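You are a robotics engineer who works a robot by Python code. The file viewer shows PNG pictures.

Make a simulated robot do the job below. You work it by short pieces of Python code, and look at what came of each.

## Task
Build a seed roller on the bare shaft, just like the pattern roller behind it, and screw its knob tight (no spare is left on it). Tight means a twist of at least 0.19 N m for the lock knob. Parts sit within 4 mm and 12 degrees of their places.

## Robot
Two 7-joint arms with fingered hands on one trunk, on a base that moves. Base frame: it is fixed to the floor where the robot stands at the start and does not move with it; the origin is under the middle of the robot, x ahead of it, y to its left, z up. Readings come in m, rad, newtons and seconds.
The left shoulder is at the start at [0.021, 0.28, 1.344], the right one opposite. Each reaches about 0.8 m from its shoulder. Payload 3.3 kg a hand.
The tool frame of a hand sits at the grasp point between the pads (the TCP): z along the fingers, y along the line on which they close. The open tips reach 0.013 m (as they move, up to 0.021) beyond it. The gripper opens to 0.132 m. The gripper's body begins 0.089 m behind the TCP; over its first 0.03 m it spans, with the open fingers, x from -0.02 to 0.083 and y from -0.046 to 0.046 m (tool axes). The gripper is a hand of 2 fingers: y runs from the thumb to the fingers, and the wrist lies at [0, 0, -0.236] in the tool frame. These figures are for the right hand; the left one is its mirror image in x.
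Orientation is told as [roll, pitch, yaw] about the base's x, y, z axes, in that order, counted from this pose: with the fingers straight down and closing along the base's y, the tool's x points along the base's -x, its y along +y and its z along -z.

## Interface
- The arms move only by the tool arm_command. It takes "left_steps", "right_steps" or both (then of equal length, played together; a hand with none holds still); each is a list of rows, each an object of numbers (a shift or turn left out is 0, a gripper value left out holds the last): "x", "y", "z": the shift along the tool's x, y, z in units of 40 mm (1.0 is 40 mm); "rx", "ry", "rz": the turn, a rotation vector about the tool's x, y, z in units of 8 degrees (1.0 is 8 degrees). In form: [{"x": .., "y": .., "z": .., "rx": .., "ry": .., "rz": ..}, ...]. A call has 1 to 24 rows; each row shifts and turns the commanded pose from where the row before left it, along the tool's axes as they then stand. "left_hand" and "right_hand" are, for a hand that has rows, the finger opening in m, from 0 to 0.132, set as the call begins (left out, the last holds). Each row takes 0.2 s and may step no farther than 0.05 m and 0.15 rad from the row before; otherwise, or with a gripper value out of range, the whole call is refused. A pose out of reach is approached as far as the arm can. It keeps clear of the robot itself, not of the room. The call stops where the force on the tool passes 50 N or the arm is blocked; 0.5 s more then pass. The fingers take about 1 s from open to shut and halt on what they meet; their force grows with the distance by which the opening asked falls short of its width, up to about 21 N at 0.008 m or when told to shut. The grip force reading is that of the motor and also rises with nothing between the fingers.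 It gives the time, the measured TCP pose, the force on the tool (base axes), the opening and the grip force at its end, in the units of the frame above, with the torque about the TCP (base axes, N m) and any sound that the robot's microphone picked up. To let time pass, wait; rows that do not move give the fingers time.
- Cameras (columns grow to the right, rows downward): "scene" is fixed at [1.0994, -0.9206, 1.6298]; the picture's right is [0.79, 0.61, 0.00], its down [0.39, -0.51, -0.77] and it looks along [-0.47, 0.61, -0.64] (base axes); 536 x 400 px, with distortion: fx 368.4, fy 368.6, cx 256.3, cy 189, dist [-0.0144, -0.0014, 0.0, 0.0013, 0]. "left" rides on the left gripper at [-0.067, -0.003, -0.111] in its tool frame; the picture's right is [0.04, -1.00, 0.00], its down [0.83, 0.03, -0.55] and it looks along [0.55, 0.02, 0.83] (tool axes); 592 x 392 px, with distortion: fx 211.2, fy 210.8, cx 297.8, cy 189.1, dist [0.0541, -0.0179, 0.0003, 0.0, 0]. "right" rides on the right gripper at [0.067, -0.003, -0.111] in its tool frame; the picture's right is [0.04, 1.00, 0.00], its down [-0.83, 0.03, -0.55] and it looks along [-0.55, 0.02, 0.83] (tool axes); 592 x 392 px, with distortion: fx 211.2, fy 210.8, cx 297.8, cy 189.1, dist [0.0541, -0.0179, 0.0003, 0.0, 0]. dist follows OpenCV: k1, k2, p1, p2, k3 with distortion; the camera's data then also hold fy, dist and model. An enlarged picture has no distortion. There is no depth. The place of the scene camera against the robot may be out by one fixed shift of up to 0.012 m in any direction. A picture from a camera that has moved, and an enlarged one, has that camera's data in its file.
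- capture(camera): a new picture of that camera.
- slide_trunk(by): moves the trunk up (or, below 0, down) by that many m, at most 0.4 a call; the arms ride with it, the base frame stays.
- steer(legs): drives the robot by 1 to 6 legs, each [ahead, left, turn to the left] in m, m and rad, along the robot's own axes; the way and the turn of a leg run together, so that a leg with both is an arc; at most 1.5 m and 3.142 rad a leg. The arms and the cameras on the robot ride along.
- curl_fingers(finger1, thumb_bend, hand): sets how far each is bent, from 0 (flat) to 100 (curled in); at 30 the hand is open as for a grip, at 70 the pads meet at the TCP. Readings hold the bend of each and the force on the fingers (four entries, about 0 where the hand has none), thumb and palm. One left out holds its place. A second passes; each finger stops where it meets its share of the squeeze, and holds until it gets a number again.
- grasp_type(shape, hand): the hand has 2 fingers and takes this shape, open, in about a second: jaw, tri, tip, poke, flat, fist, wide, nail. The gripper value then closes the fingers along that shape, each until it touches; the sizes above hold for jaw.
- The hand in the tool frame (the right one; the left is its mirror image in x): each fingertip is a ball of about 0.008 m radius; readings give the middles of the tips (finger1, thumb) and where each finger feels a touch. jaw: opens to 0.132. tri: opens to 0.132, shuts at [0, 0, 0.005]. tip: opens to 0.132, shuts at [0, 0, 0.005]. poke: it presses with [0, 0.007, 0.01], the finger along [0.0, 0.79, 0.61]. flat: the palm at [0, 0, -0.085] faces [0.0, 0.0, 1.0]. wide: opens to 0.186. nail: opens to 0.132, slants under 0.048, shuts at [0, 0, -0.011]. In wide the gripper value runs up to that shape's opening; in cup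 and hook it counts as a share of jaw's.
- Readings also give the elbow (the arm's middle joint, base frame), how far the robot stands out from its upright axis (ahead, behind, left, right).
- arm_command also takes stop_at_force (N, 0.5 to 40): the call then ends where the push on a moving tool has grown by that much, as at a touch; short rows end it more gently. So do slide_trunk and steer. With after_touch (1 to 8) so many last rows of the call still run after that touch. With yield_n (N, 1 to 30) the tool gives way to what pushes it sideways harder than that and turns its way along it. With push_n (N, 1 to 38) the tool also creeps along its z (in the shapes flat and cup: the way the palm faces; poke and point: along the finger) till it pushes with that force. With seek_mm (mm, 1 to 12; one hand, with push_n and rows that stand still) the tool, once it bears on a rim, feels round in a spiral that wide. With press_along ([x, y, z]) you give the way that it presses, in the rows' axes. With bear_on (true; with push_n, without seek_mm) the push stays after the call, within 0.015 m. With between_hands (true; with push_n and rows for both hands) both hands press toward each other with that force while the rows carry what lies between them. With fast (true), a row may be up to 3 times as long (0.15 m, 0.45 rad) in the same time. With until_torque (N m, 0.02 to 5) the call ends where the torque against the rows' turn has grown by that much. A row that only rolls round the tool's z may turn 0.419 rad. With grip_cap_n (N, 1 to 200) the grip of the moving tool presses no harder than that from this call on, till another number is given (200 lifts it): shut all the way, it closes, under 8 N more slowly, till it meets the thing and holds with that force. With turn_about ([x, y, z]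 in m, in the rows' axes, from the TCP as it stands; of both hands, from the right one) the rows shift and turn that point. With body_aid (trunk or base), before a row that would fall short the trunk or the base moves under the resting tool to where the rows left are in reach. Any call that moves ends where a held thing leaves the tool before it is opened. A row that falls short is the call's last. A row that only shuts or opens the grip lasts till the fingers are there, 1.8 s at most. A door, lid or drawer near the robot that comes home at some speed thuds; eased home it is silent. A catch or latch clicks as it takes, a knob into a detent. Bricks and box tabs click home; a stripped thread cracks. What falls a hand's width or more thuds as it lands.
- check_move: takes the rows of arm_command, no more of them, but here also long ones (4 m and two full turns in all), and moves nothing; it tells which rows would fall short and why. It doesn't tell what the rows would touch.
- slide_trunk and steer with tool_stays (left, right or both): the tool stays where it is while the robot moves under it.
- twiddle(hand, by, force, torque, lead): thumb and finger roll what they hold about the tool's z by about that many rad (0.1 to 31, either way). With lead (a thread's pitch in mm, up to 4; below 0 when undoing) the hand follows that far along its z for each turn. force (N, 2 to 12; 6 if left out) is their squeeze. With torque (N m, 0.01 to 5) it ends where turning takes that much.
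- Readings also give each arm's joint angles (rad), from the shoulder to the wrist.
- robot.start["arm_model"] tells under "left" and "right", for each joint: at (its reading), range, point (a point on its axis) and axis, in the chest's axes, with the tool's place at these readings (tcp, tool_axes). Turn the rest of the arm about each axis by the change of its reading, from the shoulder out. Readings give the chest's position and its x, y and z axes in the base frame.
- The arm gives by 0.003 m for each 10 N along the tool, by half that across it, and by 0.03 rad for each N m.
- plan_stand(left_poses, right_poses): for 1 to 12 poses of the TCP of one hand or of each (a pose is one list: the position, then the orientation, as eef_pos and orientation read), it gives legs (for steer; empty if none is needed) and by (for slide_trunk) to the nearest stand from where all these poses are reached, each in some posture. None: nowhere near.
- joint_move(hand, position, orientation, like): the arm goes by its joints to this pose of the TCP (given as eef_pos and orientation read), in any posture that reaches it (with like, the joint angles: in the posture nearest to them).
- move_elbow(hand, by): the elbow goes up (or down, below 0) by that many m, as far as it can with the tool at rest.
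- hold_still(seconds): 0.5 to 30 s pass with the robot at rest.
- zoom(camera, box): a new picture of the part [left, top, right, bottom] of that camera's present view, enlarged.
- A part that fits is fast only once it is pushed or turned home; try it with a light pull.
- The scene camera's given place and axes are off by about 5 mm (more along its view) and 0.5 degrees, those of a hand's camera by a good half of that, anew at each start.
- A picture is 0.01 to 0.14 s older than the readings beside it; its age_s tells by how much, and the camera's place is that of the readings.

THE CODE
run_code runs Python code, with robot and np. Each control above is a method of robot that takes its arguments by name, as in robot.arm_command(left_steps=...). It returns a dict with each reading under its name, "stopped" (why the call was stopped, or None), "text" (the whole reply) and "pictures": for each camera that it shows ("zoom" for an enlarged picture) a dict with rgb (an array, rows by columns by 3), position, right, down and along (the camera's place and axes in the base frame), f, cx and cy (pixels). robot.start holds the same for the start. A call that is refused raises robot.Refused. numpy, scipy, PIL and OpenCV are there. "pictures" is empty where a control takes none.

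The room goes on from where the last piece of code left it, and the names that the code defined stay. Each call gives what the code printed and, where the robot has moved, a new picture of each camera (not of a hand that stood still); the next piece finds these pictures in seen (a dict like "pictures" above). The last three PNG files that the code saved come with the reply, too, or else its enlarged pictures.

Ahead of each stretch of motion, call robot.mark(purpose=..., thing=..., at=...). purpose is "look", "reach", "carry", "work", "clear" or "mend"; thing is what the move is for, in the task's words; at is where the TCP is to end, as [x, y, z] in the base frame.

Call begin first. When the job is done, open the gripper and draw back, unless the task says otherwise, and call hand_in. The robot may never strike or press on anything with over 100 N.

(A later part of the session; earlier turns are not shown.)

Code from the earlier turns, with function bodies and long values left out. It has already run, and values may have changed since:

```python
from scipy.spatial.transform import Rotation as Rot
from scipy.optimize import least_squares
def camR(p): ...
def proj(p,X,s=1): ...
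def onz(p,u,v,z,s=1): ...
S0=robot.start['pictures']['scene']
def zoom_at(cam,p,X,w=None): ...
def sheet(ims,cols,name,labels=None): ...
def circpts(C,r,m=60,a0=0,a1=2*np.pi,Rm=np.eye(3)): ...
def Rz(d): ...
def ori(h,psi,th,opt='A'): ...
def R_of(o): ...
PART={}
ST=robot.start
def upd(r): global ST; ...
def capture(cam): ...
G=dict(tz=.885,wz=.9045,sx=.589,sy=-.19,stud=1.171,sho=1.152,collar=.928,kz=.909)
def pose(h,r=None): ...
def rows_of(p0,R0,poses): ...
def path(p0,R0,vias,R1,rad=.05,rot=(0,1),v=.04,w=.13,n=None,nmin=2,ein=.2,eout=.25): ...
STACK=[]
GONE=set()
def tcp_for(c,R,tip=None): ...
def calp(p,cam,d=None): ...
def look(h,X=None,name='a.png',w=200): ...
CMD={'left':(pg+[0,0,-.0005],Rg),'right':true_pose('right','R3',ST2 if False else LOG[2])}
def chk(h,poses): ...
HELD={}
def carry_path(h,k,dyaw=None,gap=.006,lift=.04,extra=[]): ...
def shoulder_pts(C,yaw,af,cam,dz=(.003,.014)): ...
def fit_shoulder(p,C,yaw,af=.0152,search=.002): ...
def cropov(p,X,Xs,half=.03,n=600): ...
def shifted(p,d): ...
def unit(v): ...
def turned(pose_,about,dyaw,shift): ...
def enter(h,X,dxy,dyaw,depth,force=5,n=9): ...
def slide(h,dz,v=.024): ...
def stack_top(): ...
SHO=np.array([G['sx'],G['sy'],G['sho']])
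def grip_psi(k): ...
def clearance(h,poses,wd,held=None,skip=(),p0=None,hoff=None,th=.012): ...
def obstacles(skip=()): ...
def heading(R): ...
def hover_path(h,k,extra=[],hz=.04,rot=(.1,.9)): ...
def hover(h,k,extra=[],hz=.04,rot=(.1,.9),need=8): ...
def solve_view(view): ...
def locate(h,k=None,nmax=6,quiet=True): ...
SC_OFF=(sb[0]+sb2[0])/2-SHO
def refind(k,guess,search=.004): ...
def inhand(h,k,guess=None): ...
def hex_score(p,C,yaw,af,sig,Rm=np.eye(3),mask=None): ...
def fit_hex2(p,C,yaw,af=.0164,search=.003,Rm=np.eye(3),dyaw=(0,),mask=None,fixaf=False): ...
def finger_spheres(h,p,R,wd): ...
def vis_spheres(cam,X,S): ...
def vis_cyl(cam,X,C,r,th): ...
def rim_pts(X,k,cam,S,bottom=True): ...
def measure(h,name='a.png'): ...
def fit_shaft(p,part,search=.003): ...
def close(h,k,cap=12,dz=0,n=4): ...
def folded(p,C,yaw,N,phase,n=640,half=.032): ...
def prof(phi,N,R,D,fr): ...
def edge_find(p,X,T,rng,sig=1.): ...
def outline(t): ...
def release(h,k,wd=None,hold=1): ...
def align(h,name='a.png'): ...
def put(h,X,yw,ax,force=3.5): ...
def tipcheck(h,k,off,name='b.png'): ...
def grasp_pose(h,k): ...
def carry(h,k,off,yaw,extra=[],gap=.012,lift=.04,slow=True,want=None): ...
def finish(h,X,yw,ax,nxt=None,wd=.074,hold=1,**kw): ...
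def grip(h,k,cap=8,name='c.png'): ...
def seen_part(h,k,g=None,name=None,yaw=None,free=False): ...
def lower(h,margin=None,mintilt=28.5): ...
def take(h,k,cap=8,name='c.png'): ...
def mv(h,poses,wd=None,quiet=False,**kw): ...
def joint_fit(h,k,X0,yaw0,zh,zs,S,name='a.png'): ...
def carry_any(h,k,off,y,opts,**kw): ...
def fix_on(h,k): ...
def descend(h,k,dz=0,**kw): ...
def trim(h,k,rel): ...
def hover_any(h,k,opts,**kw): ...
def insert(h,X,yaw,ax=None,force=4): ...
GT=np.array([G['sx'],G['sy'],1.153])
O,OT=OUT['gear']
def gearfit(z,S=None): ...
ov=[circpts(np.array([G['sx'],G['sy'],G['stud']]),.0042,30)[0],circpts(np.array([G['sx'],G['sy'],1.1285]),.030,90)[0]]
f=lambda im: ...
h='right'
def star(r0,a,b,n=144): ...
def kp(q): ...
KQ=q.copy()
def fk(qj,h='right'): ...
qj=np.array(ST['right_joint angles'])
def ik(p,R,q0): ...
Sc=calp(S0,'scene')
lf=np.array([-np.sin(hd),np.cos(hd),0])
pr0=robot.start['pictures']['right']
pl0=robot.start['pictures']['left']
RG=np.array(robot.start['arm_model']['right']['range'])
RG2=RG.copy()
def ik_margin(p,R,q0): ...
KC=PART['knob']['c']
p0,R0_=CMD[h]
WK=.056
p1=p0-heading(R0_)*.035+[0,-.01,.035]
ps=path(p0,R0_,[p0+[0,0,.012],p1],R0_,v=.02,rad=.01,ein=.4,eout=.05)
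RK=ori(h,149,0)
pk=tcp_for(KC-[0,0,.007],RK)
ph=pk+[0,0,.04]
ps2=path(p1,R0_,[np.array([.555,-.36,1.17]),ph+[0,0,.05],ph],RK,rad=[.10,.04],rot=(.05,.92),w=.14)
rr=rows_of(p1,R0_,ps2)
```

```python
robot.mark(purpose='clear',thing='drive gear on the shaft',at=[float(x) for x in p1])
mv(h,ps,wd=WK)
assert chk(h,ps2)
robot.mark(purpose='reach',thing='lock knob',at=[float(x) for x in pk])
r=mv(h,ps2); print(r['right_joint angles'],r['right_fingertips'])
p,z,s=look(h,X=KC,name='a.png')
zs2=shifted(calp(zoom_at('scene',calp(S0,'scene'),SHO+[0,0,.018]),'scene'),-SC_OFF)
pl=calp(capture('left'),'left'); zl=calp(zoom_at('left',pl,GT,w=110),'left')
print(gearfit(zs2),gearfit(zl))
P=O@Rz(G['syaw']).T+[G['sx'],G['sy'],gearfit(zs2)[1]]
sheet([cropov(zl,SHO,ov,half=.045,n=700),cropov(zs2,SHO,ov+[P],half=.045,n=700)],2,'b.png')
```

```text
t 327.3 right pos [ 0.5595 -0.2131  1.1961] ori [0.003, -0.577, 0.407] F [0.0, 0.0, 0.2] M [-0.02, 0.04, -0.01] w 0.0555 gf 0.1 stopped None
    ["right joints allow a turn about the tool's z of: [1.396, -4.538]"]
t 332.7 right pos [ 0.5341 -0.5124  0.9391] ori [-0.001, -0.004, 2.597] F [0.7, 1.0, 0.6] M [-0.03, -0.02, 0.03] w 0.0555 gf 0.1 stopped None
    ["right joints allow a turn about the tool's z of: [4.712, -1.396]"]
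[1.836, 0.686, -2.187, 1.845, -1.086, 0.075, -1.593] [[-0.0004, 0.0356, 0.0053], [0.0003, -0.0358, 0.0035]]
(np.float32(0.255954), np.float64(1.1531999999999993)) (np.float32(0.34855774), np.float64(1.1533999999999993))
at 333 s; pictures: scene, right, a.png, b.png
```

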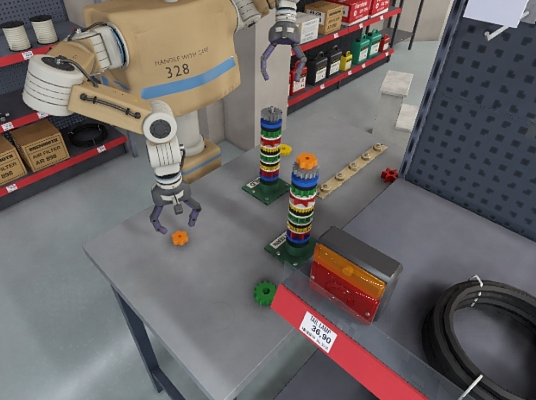

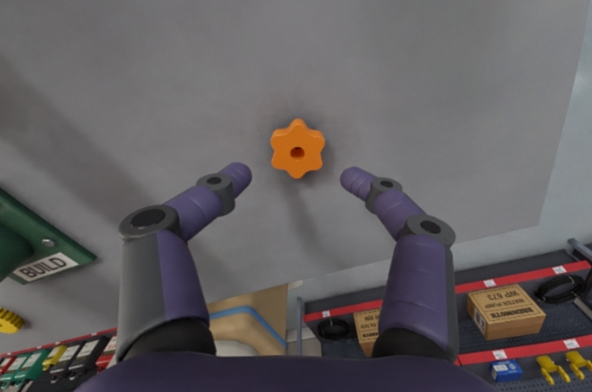

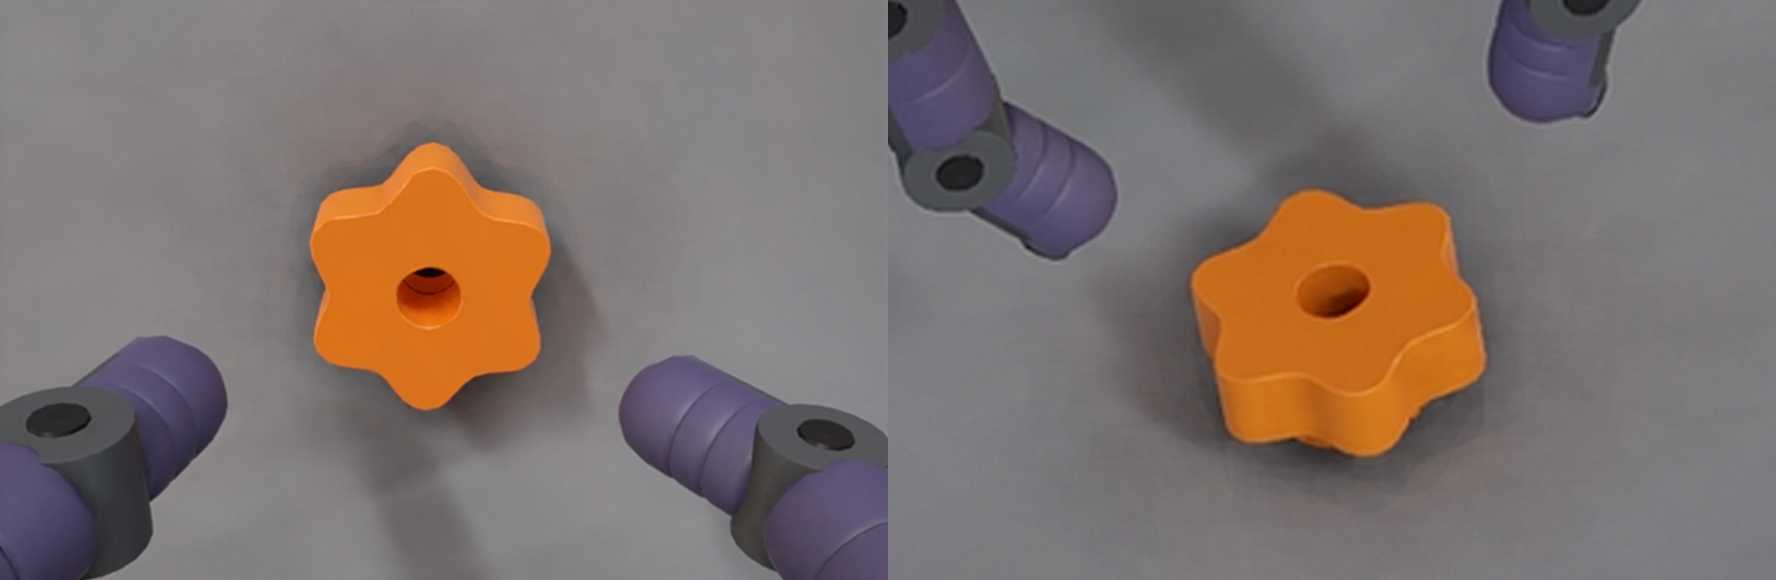

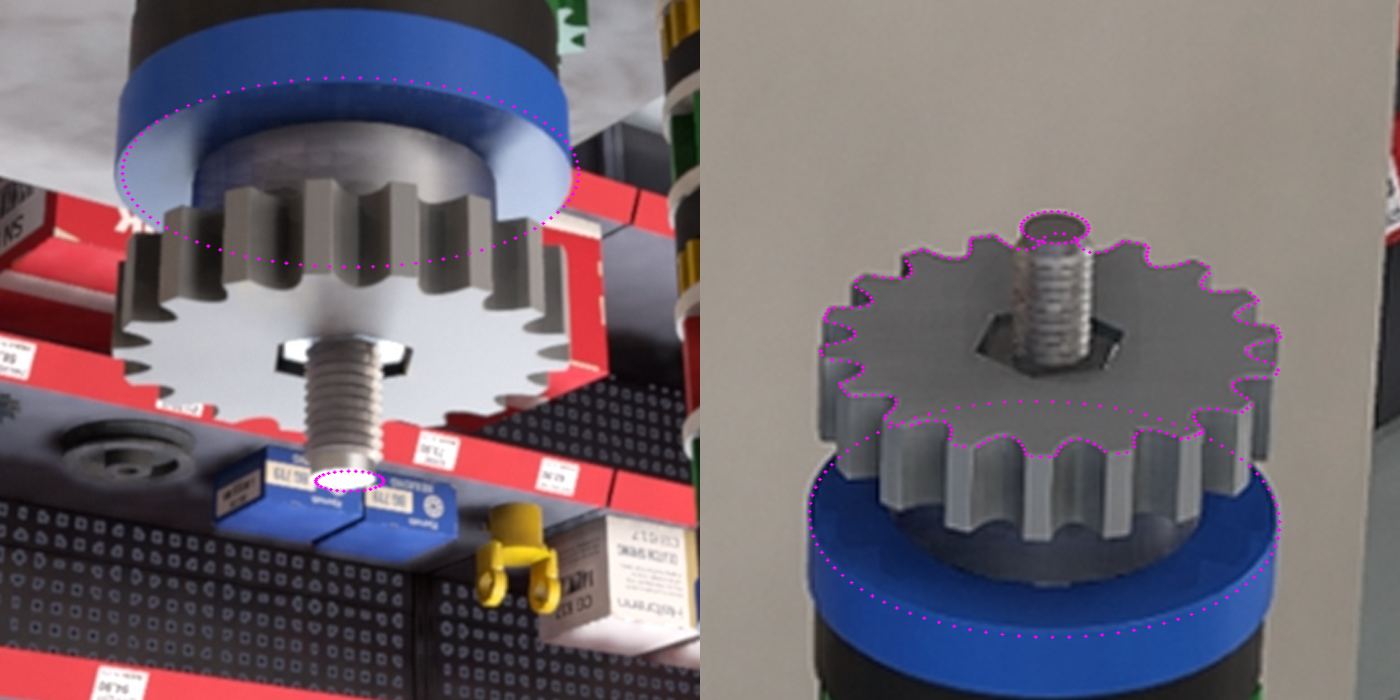

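```python
KO,KT=star(KQ[3]*1e-3,KQ[4]*1e-3,KQ[5]*1e-3); KH,KHT=circpts(np.zeros(3),.0052,48)
def knob_fit(cams,X0,yaw0,S=None,free=False,rgs=(14,9,5,3,2),fixz=None,shape=False,name=None,half=.04):
    def Rm(q): return Rot.from_rotvec(np.radians([q[4],q[5],0])).as_matrix()@Rz(yaw0+q[3])
    def pts(q,wh):
        P,T=(star((KQ[3]+q[6])*1e-3,(KQ[4]+q[7])*1e-3,KQ[5]*1e-3) if wh==0 else circpts(np.zeros(3),.0052+q[8]*1e-3,48)); R=Rm(q)
        return P@R.T+X0+q[:3]*1e-3,T@R.T
    q=np.zeros(9)
    for it,rg in enumerate(rgs):
        D=[]
        for c in cams:
            ppm=c['f']/np.linalg.norm(X0-c['position'])*1e-3
            for wh in(0,1):
                P,T=pts(q,wh); uv,n,w=edge_find(c,P,T,max(2,int(round(rg*ppm/5))))
                if S is not None: w=w*vis_spheres(c['position'],P,S)
                D.append((c,wh,uv,n,w))
        def res(q):
            pr=np.r_[q[4:6]*(.4 if free else 100),q[6:9]*(1 if shape else np.array([60,30,15])),0 if fixz is None else (X0[2]+q[2]*1e-3-fixz)*1e5]
            return np.concatenate([((proj(c,pts(q,wh)[0])-uv)*n).sum(1)*np.sqrt(w)/.6 for c,wh,uv,n,w in D]+[np.tile(pr/4,16)])
        o=least_squares(res,q,loss='cauchy' if it else 'soft_l1',f_scale=1.5); q=o.x
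    f=o.fun[:-96]; X=X0+q[:3]*1e-3
    if name: sheet([cropov(c,X-[0,0,.01],[pts(q,wh)[0][D[2*i+wh][4]>0] for wh in(0,1)],half=half,n=600) for i,c in enumerate(cams)],len(cams),name)
    return X,yaw0+q[3],q,float(np.mean(np.abs(f[f!=0])<1.5))
pc=calp(capture(h),h); zh=calp(zoom_at(h,pc,KC,w=100),h); zk=calp(zoom_at('scene',calp(S0,'scene'),KC),'scene')
pt,Rt=pose(h)
for nm,cs,kw in[('hand',[zh],{}),('hand fixz',[zh],dict(fixz=KC[2],shape=True)),('both',[zh,zk],dict(shape=True,name='a.png'))]:
    X,yw,q,inl=knob_fit(cs,KC,29,**kw); print(nm,np.round(X,4),'tool',np.round(Rt.T@(X-pt)*1e3,2),'yaw %.1f'%yw,np.round(q[4:],2),inl)
print(CMD[h][0]-pt)
```

```text
hand [ 0.5374 -0.511   0.9054] tool [ 2.2  -2.87 33.66] yaw 29.1 [-0.   -0.   -0.    0.05  0.25] 0.6721311475409836
hand fixz [ 0.5362 -0.5103  0.9025] tool [ 0.88 -2.84 36.63] yaw 29.1 [-0.   -0.    0.38  0.11  0.39] 0.7103825136612022
both [ 0.5355 -0.5099  0.9006] tool [ 0.07 -2.81 38.47] yaw 29.1 [-0.   -0.    0.62  0.15  0.47] 0.6746031746031746
[ 0.0018 -0.0008  0.0014]
at 333 s; pictures: a.png
```

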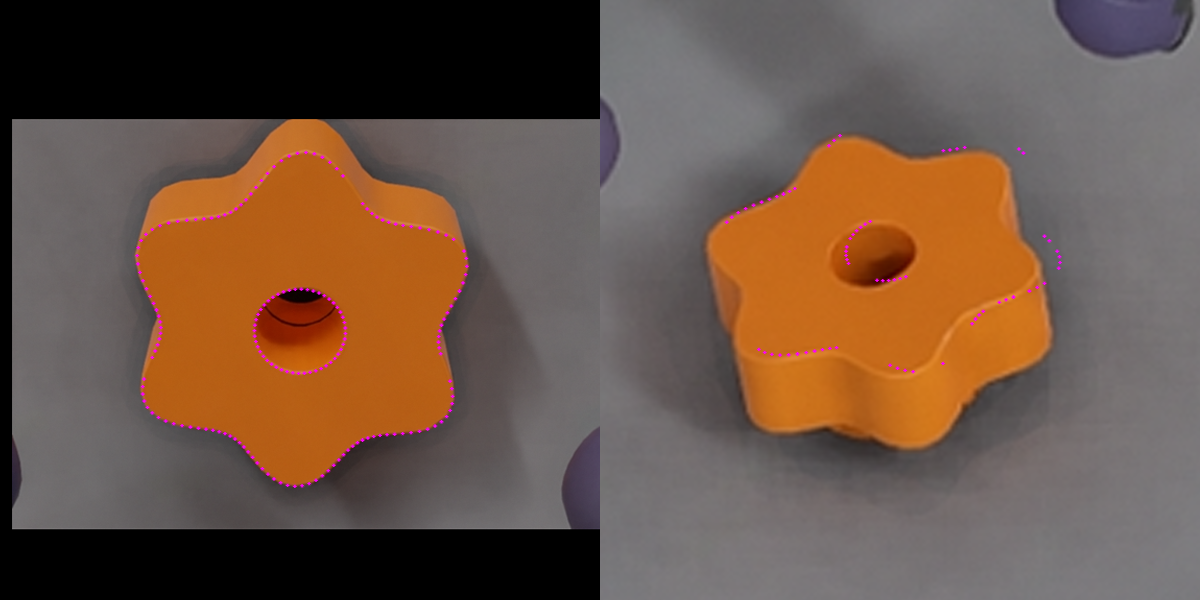

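```python
ph_=capture(h); pc=calp(ph_,h); pt,Rt=pose(h)
print(Rt.T@(ph_['position']-pt),Rt.T@(pc['position']-pt),Rt.T@(zh['position']-pt))
tips=np.array(ST['right_fingertips'])@Rt.T+pt
print(proj(pc,tips),proj(pc,pt+Rt@np.array([0,0,.0366])))
zw=calp(zoom_at(h,pc,KC+[0,0,.02],w=200),h)
def sphere_outline(c,C,r):
    d=unit(C-c['position']); e=unit(np.cross(d,[0,0,1.])); f=np.cross(d,e); a=np.linspace(0,2*np.pi,40); return C+r*(np.outer(np.cos(a),e)+np.outer(np.sin(a),f))
sheet([cropov(zw,KC+[0,0,.02],[sphere_outline(zw,t_,.008) for t_ in tips]+[circpts(pt+Rt@np.array([0,0,.0366]),.0056,30)[0]],half=.06,n=1000)[200:800]],1,'a.png')
```

```text
[ 0.0661 -0.0052 -0.1113] [ 0.0669 -0.0044 -0.1127] [ 0.0669 -0.0044 -0.1127]
[[356.7171 177.5412]
 [244.4947 174.0991]] [[300.9515 154.876 ]]
at 333 s; pictures: a.png
```

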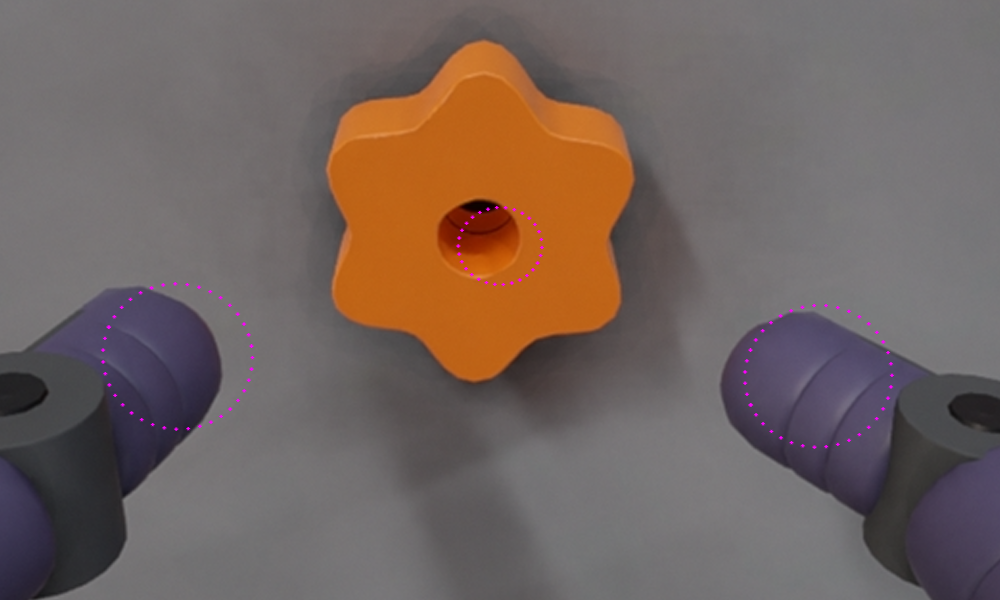

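```python
r=robot.capture(camera='right'); print([k_ for k_ in r.keys()][:12])
if 'right_eef_pos' in r: print(r['right_eef_pos'],ST['right_eef_pos'],r['time'],ST['time'])
# nominal mount from the start
ps_=robot.start['pictures']['right']; pS=np.array(robot.start['right_eef_pos']); RS=R_of(robot.start['right_orientation'])
print(RS.T@(ps_['position']-pS),RS.T@camR(ps_))
print(Rt.T@camR(ph_))
```

```text
['stopped', 'text', 'taken', 'pictures']
[ 0.0686 -0.0025 -0.1098] [[ 0.0408 -0.8334 -0.5511]
 [ 0.9992  0.0351  0.021 ]
 [ 0.0019 -0.5515  0.8341]]
[[ 0.0376 -0.8322 -0.5532]
 [ 0.9993  0.0312  0.0211]
 [-0.0004 -0.5536  0.8328]]
at 333 s; pictures: none, as the robot has not moved
```

```python
MR=np.array([[.039,-.833,-.552],[.9992,.033,.021],[.001,-.5525,.8335]]); U_,_,V_=np.linalg.svd(MR); MR=U_@V_; MP=np.array([.067,-.003,-.111])
def tool_of(praw):
    R=camR(praw)@MR.T; return np.array(praw['position'])-R@MP,R
def knob_rel(g=None,name=None,free=False,yaw=None,w=110):
    praw=capture('right'); pc=calp(praw,'right'); pt,Rt=tool_of(praw)
    g=pt+Rt@np.array([0,0,-.002] if g is None else g)
    zraw=zoom_at('right',pc,g,w=w); z=calp(zraw,'right'); pt,Rt=tool_of(praw)
    psi=np.degrees(np.arctan2(Rt[1,1],Rt[0,1]))-90
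    S=finger_spheres('right',pt,Rt,ST['right_gripper_width'])
    X,yw,q,inl=knob_fit([z],g,psi if yaw is None else yaw,S=S,free=free,rgs=(20,12,6,3,2),name=name,half=.03)
    rel=Rt.T@(X-pt); print('knob top in tool',np.round(rel*1e3,2),'yaw-psi %.1f'%(yw-psi),'tilt',np.round(q[4:6],1),'inl %.2f'%inl, 'zoom pos diff',np.round((np.array(zraw['position'])-praw['position'])*1e3,2))
    return rel,yw-psi
KQ[3:5]=19.47,2.48
import types
def knob_fit(cams,X0,yaw0,S=None,free=False,rgs=(14,9,5,3,2),fixz=None,shape=False,name=None,half=.04):
    def Rm(q): return Rot.from_rotvec(np.radians([q[4],q[5],0])).as_matrix()@Rz(yaw0+q[3])
    def pts(q,wh):
        P,T=(star((KQ[3]+q[6])*1e-3,(KQ[4]+q[7])*1e-3,KQ[5]*1e-3) if wh==0 else circpts(np.zeros(3),.0056+q[8]*1e-3,48)); R=Rm(q)
        return P@R.T+X0+q[:3]*1e-3,T@R.T
    q=np.zeros(9)
    for it,rg in enumerate(rgs):
        D=[]
        for c in cams:
            ppm=c['f']/np.linalg.norm(X0-c['position'])*1e-3
            for wh in(0,1):
                P,T=pts(q,wh); uv,n,w=edge_find(c,P,T,max(2,int(round(rg*ppm/5))))
                if S is not None: w=w*vis_spheres(c['position'],P,S)
                D.append((c,wh,uv,n,w))
        def res(q):
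            pr=np.r_[q[4:6]*(.4 if free else 100),q[6:9]*(1 if shape else np.array([200,100,30])),0 if fixz is None else (X0[2]+q[2]*1e-3-fixz)*1e5]
            return np.concatenate([((proj(c,pts(q,wh)[0])-uv)*n).sum(1)*np.sqrt(w)/.8 for c,wh,uv,n,w in D]+[np.tile(pr/4,16)])
        o=least_squares(res,q,loss='cauchy' if it else 'soft_l1',f_scale=1.5); q=o.x
    f=o.fun[:-96]; X=X0+q[:3]*1e-3
    if name: sheet([cropov(c,X-[0,0,.003],[pts(q,wh)[0][D[2*i+wh][4]>0] for wh in(0,1)],half=half,n=700) for i,c in enumerate(cams)],len(cams),name)
    return X,yaw0+q[3],q,float(np.mean(np.abs(f[f!=0])<1.5))
for _ in range(2): rel,dy=knob_rel([.001,0,.037],name='b.png')
praw=capture(h); pt,Rt=tool_of(praw); zw=calp(zoom_at(h,calp(praw,h),KC+[0,0,.02],w=200),h)
tips=np.array([[0,.0357,.0045],[0,-.0357,.0045]])@Rt.T+pt
sheet([cropov(zw,KC+[0,0,.02],[sphere_outline(zw,t_,.008) for t_ in tips]+[circpts(pt+Rt@np.array([0,0,.0366]),.0056,30)[0]],half=.06,n=1000)[200:800]],1,'a.png')
```

```text
knob top in tool [ 1.97 -0.69 36.9 ] yaw-psi 0.4 tilt [-0. -0.] inl 0.84 zoom pos diff [0. 0. 0.]
knob top in tool [ 1.97 -0.69 36.9 ] yaw-psi 0.4 tilt [-0. -0.] inl 0.84 zoom pos diff [0. 0. 0.]
at 333 s; pictures: b.png, a.png
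```

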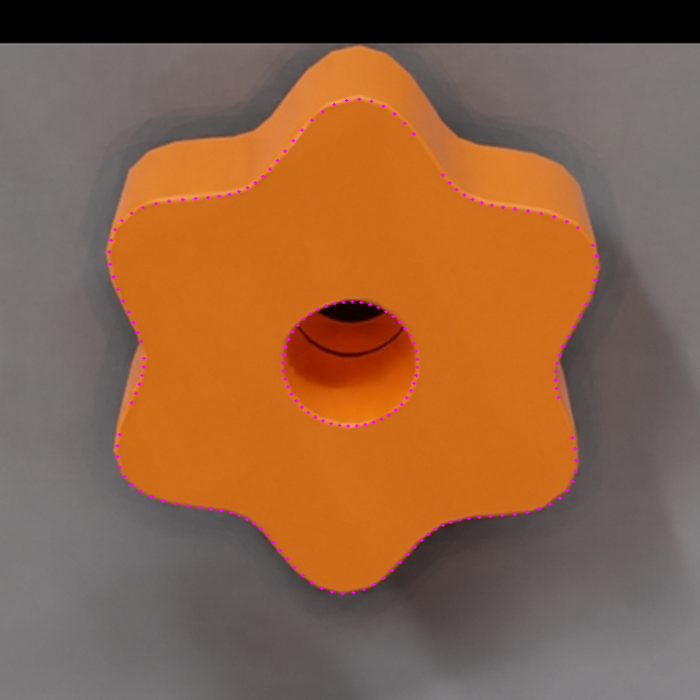

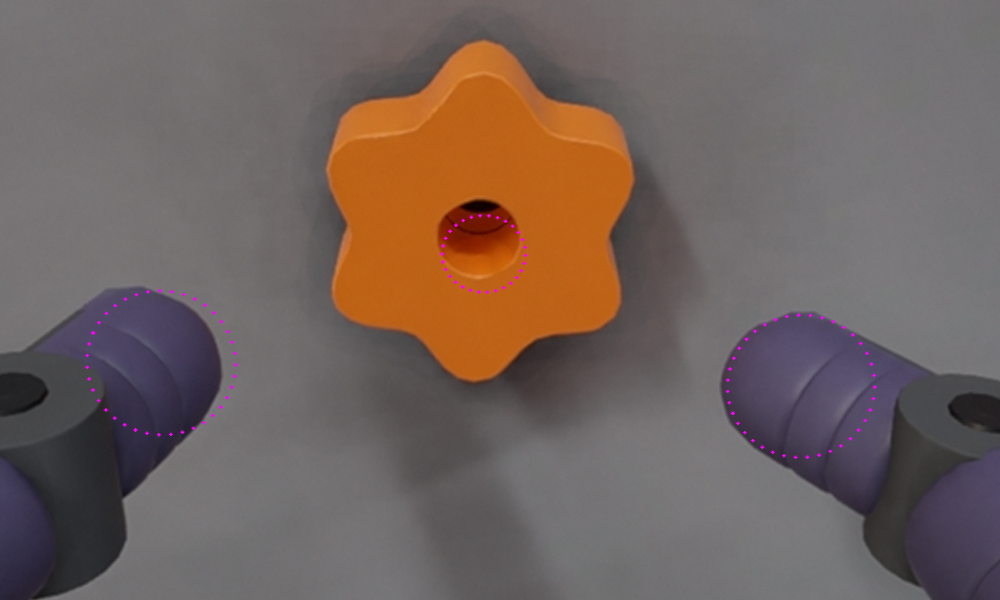

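```python
AXIS=np.array([.0002,-.0006]); ZK=-.002
p0,R0_=CMD[h]; d=R0_@np.r_[rel[:2]-AXIS,rel[2]-ZK]
ps=[(p0+d*[fl,fl,fz],R0_) for fz,fl in((.2,.45),(.5,.8),(.75,.95),(.91,1),(.98,1),(1,1))]
robot.mark(purpose='reach',thing='lock knob',at=[float(x) for x in ps[-1][0]])
r=mv(h,ps); print(r['right_finger forces'])
rel,dy=knob_rel(name='b.png')
```

```text
t 334.2 right pos [ 0.535  -0.5128  0.9003] ori [-0.001, -0.003, 2.597] F [0.5, -0.3, -0.2] M [0.0, 0.0, -0.02] w 0.0555 gf 0.0 stopped None
    ["right joints allow a turn about the tool's z of: [4.712, -1.396]"]
[0.0, 0.0, 0.1, 0.0, 0.1, 0.1]
knob top in tool [ 0.27 -0.68 -2.95] yaw-psi 0.4 tilt [-0. -0.] inl 0.73 zoom pos diff [0. 0. 0.]
at 334 s; pictures: scene, right, b.png
```

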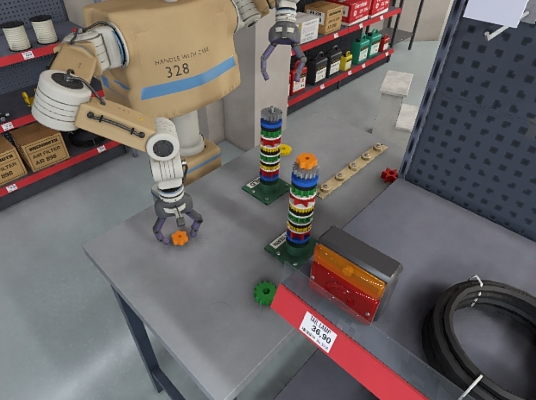

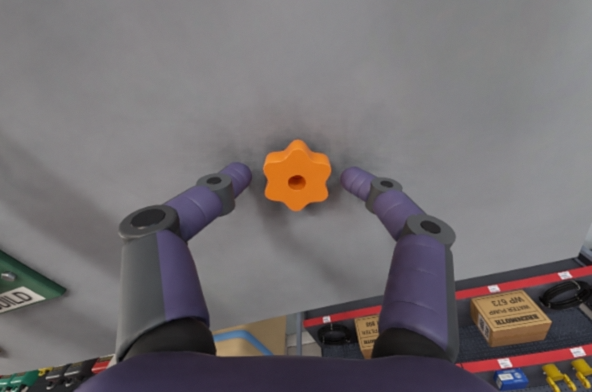

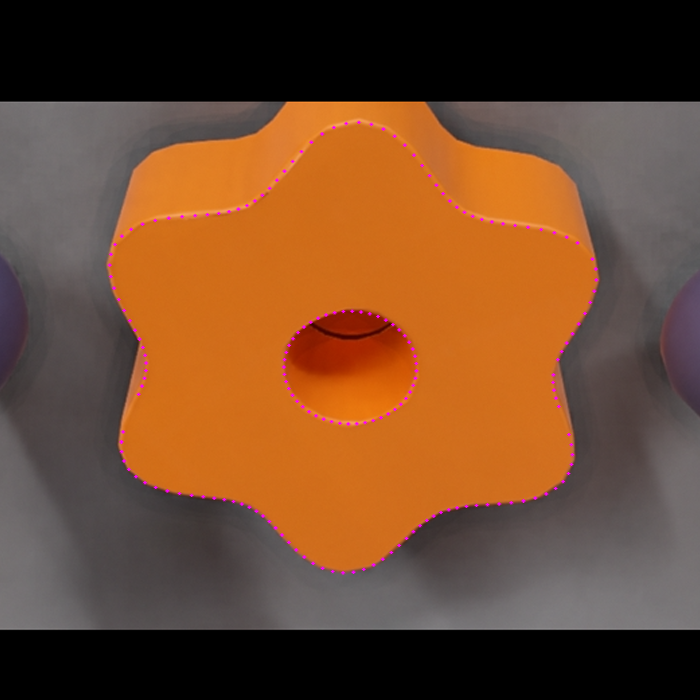

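```python
p0,R0_=CMD[h]
r=mv(h,[(p0,R0_)]*3,wd=.018,grip_cap_n=12); print(r['right_finger forces'],r['right_fingertips'],r['right_touch'])
rel,dy=knob_rel(name='b.png')
p,z,s=look(h,name='a.png')
```

```text
t 335.6 right pos [ 0.5348 -0.5128  0.9003] ori [-0.001, -0.004, 2.597] F [-0.2, 0.6, -1.1] M [0.0, 0.0, 0.0] w 0.0322 gf 12.1 stopped None
    ["right joints allow a turn about the tool's z of: [4.712, -1.396]"]
[11.7, 0.1, 0.0, 0.0, 11.8, 0.0] [[0.0001, 0.0248, 0.0058], [-0.0004, -0.0234, 0.0042]] [[0.0002, 0.019, 0.0046], [-0.0002, -0.0177, 0.0038]]
knob top in tool [ 0.57 -0.55 -4.03] yaw-psi 0.3 tilt [ 0. -0.] inl 0.74 zoom pos diff [0. 0. 0.]
at 336 s; pictures: scene, right, b.png, a.png
```

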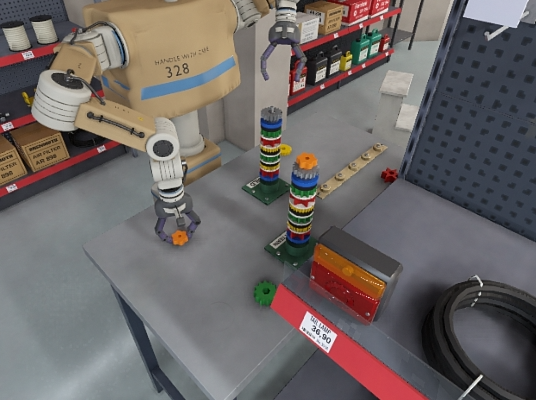

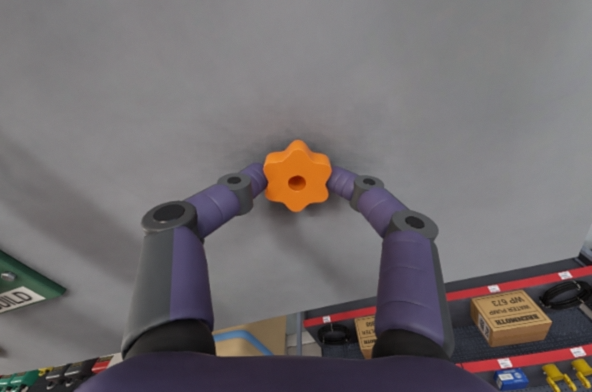

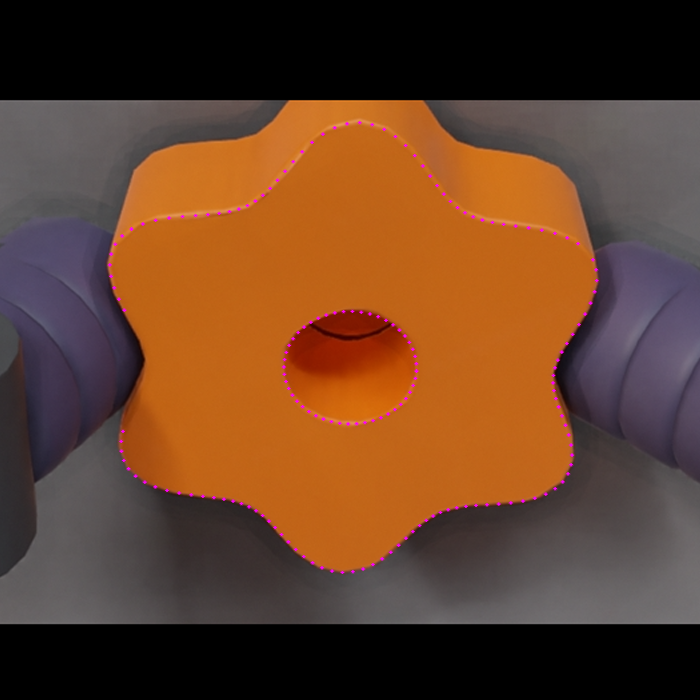

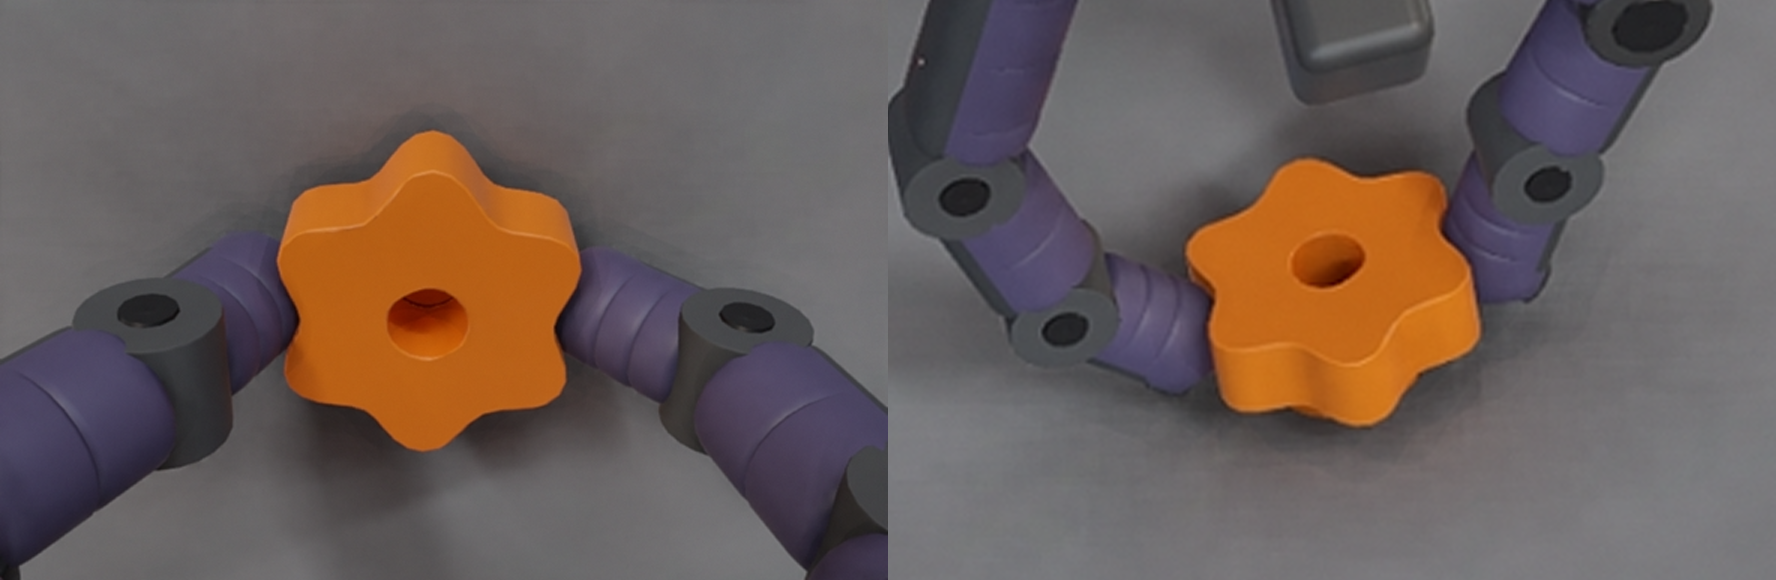

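```python
GONE.add('knob'); p0,R0_=CMD[h]; SH=.14
pend=np.array([G['sx'],G['sy'],1.205]); p1=pend-lf*SH; R1=ori(h,228,0)
ps=[(p0+[0,0,.004],R0_)]; ps+=path(ps[0][0],R0_,[p0+[0,0,.05],p1],R1,rad=.04,rot=(.08,.95),v=.04,w=.135)
cl=clearance(h,ps[2:],.033,held=.022,hoff=np.array([0,0,-.004]),th=.022,p0=ps[1][0]); print(len(ps),cl)
assert min(v for j,v in cl.items() if j!='table')>20 and chk(h,ps)
robot.mark(purpose='carry',thing='lock knob onto the shaft',at=[float(G['sx']),float(G['sy']),1.184])
r=mv(h,ps); print(r['right_joint angles'],r['right_finger forces'])
rel,dy=knob_rel(free=True,name='b.png')
assert r['stopped'] is None and r['right_gripper_width']>.029 and abs(rel[2]+.004)<.003
print(pose(h)[0],CMD[h][0],r['robot x, y, heading'])
```

```text
16 {'table': 26.8, 'on_gear': 96.3, 'on_blu2': 106.9, 'on_brgR': 109.5}
t 340.0 right pos [ 0.5782 -0.3256  1.2028] ori [0.001, -0.001, -2.307] F [-0.3, 1.0, 0.1] M [-0.02, 0.01, 0.0] w 0.0322 gf 11.7 stopped None
    ["right joints allow a turn about the tool's z of: [5.76, -0.524]"]
[2.447, 0.042, -2.124, 1.454, -1.196, 0.915, -2.751] [11.7, 0.0, 0.0, 0.1, 11.7, 0.1]
knob top in tool [ 0.91 -0.55 -4.47] yaw-psi 0.3 tilt [ 0.5 -0.3] inl 0.82 zoom pos diff [0. 0. 0.]
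[ 0.5782 -0.3256  1.2028] [ 0.5778 -0.3273  1.205 ] [0.2003, -0.1636, -0.11]
at 340 s; pictures: scene, right, b.png
```

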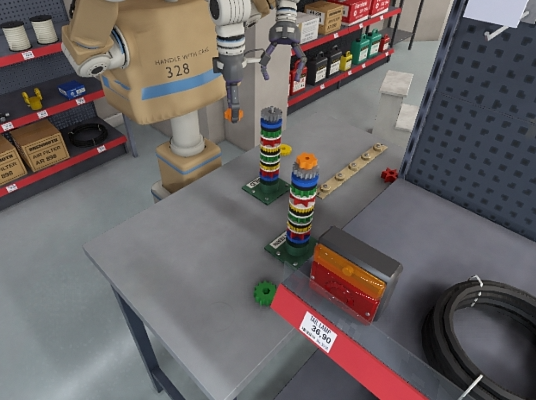

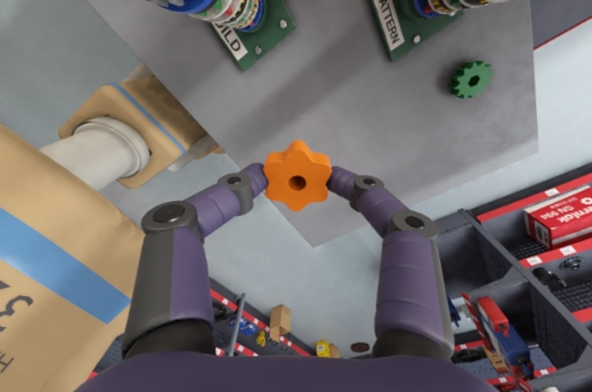

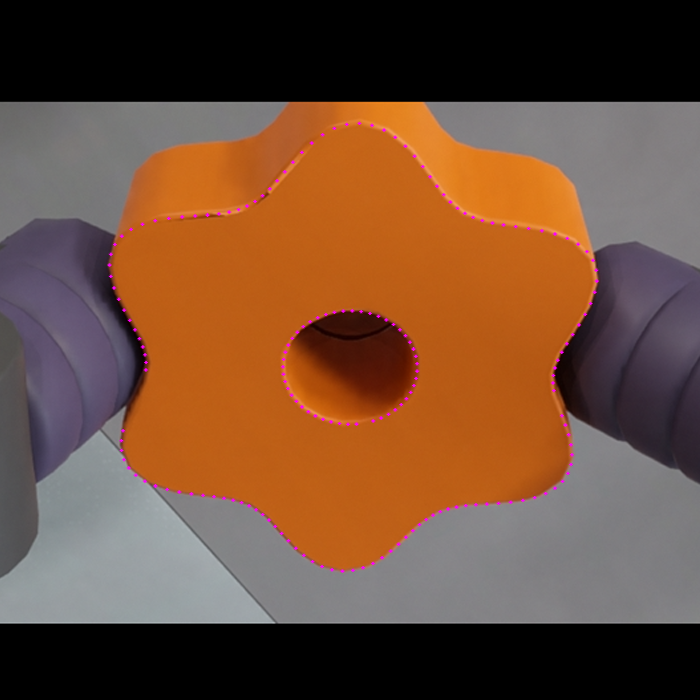

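```python
r=upd(robot.steer(legs=[[0.0,0.138,0.0]]))
print(r['stopped'],r['robot x, y, heading'],pose('right')[0],r['right_orientation'],pose('left')[0],r['right_gripper_width'],r['time'],r['right_joint angles'])
print([l for l in r['text'].split('\n') if 'sound' in l or 'heard' in l])
CMD['right']=pose('right'); CMD['left']=pose('left')
MID=np.array([G['sx'],G['sy'],1.178])
zs=shifted(calp(zoom_at('scene',calp(S0,'scene'),MID),'scene'),-SC_OFF)
pl=calp(capture('left'),'left'); zl=calp(zoom_at('left',pl,MID,w=100),'left')
pr=calp(capture('right'),'right'); zr=calp(zoom_at('right',pr,MID,w=170),'right')
sheet([cropov(c,MID,[],half=.045,n=600) for c in(zs,zl,zr)],3,'a.png')
```

```text
None [0.2158, -0.0292, -0.109] [ 0.5921 -0.1882  1.2031] [0.001, -0.003, -2.307] [0.5391 0.0949 1.1853] 0.0322 341.8 [2.447, 0.04, -2.124, 1.452, -1.197, 0.915, -2.751]
[]
at 342 s; pictures: scene, right, left, a.png
```

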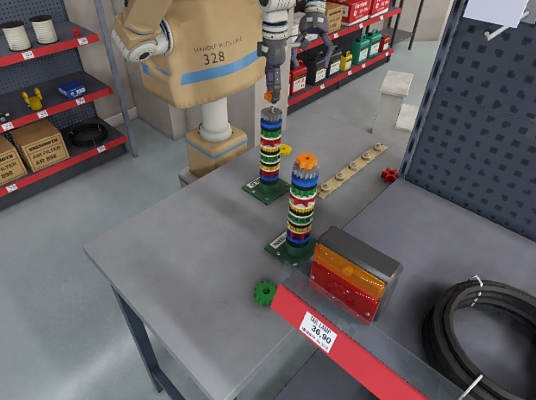

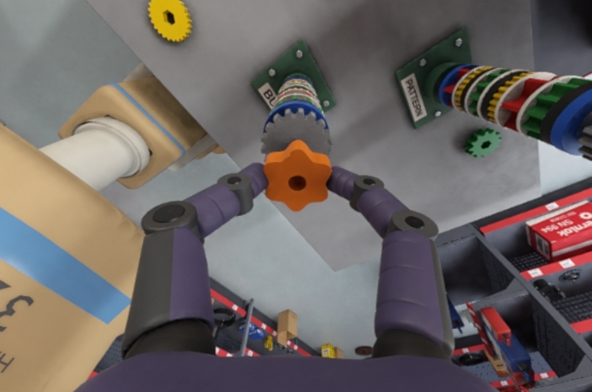

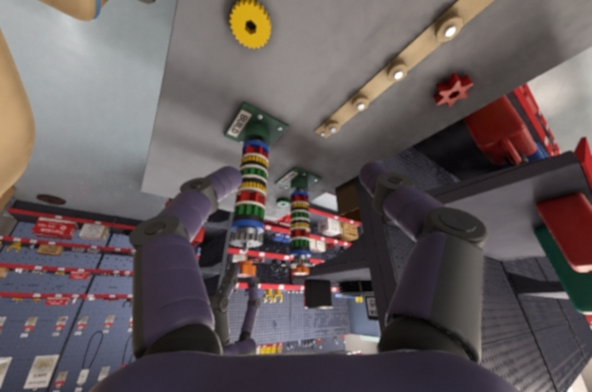

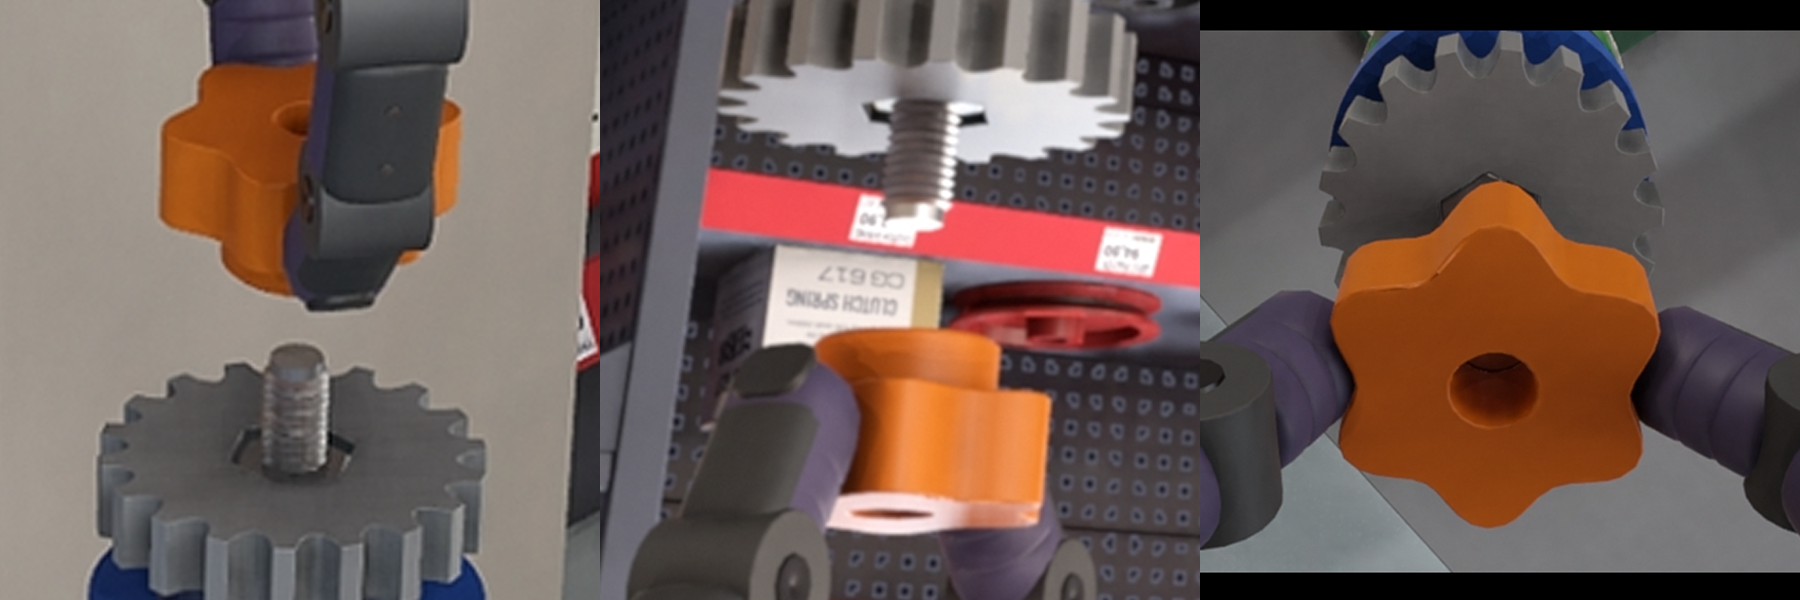

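```python
GZ=1.1532; GC=np.array([G['sx'],G['sy'],GZ])
def gear_shift(c,S=None,rgs=(14,8,5,3,2),sig_rng=1.):
    P0=O@Rz(G['syaw']).T+GC; T=OT@Rz(G['syaw']).T; al=unit(GC-c['position']); q=np.zeros(3)
    ppm=c['f']/np.linalg.norm(GC-c['position'])*1e-3
    for it,rg in enumerate(rgs):
        P=P0+q*1e-3; uv,n,w=edge_find(c,P,T,max(2,int(round(rg*ppm/5))))
        if S is not None: w=w*vis_spheres(c['position'],P,S)
        o=least_squares(lambda q:np.r_[((proj(c,P0+q*1e-3)-uv)*n).sum(1)*np.sqrt(w)/.7,np.tile(q@al/sig_rng/2,16)],q,loss='cauchy' if it else 'soft_l1',f_scale=1.5); q=o.x
    f=o.fun[:-16]; return q*1e-3,float(np.mean(np.abs(f[f!=0])<1.5)),(P0+q*1e-3)[w>0]
def knob_spheres(X,yaw):
    S=[]
    for dz in(-.004,-.010):
        S.append([*(X+[0,0,dz]),.012])
        for a in np.radians(yaw+np.arange(0,360,30)): S.append([*(X+[.0165*np.cos(a),.0165*np.sin(a),dz]),.008])
    return np.array(S)
def psi_of(R): return np.degrees(np.arctan2(R[1,1],R[0,1]))-90
def knob_world(name='a.png',relz=-.004,kyaw=None,X0=None):
    praw=capture('right'); pt,Rt=tool_of(praw); pr=calp(praw,'right'); Xg=pt+Rt@np.array([.0006,-.0006,relz]) if X0 is None else X0; ky=psi_of(Rt) if kyaw is None else kyaw
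    zr=calp(zoom_at('right',pr,(Xg*.6+GC*.4),w=175),'right'); zs=shifted(calp(zoom_at('scene',calp(S0,'scene'),MID),'scene'),-SC_OFF)
    FS=finger_spheres('right',pt,Rt,ST['right_gripper_width'])
    Xr,yr,q,inl=knob_fit([zr],Xg,ky,S=FS,rgs=(16,10,6,3,2))
    g,gin,GP=gear_shift(zr,np.vstack([FS,knob_spheres(Xr,yr)]),sig_rng=3.)
    print('right: knob-gear',np.round((Xr-g-GC)*1e3,2),'yaw %.1f'%yr,'inl %.2f %.2f'%(inl,gin),'gear shift',np.round(g*1e3,1),'in tool',np.round(Rt.T@(Xr-pt)*1e3,2))
    zr2=shifted(zr,-g); FS2=FS.copy(); FS2[:,:3]-=g
    gs,gsin,GPs=gear_shift(zs,np.vstack([FS2,knob_spheres(Xr-g,yr)]),sig_rng=.2); print('scene gear shift',np.round(gs*1e3,2),'inl %.2f'%gsin)
    zs2=shifted(zs,-gs)
    X,y,q,inl=knob_fit([zr2,zs2],Xr-g,yr,S=FS2,rgs=(10,6,4,3,2)); print('both: knob-gear',np.round((X-GC)*1e3,2),'yaw %.1f inl %.2f'%(y,inl))
    KP=star(KQ[3]*1e-3,KQ[4]*1e-3,KQ[5]*1e-3)[0]@Rz(y).T+X; HP=circpts(X,.0056,40)[0]
    if name: sheet([cropov(zr2,(X*.6+GC*.4),[GP-g,KP,HP],half=.04,n=800),cropov(zs2,(X+GC)/2,[GPs-gs,KP,HP,circpts(X-[0,0,.022],.013,50)[0]],half=.045,n=800)],2,name)
    return X,y,Xr-g,zr2,zs2
X,y,Xr,zr2,zs2=knob_world()
gl,glin,GPl=gear_shift(zl,None,rgs=(24,14,8,5,3),sig_rng=.5); print(gl,glin); zl2=shifted(zl,-gl)
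KP=star(KQ[3]*1e-3,KQ[4]*1e-3,KQ[5]*1e-3)[0]@Rz(y).T+X
sheet([cropov(zl2,MID,[GPl-gl,KP,circpts(X,.0056,40)[0],circpts(X-[0,0,.022],.013,50)[0],circpts(np.r_[GC[:2],G['stud']],.0042,24)[0]],half=.04,n=900)],1,'b.png')
```

```text
right: knob-gear [ 0.41 -0.43 52.21] yaw -132.0 inl 0.86 0.87 gear shift [-0.1  2.1  0.8] in tool [ 0.62 -0.52 -3.94]
scene gear shift [-0.34 -0.14  0.12] inl 0.91
both: knob-gear [ 0.57 -0.22 52.58] yaw -132.0 inl 0.88
[ 0.0006  0.0006 -0.001 ] 0.9724770642201835
at 342 s; pictures: a.png, b.png
```

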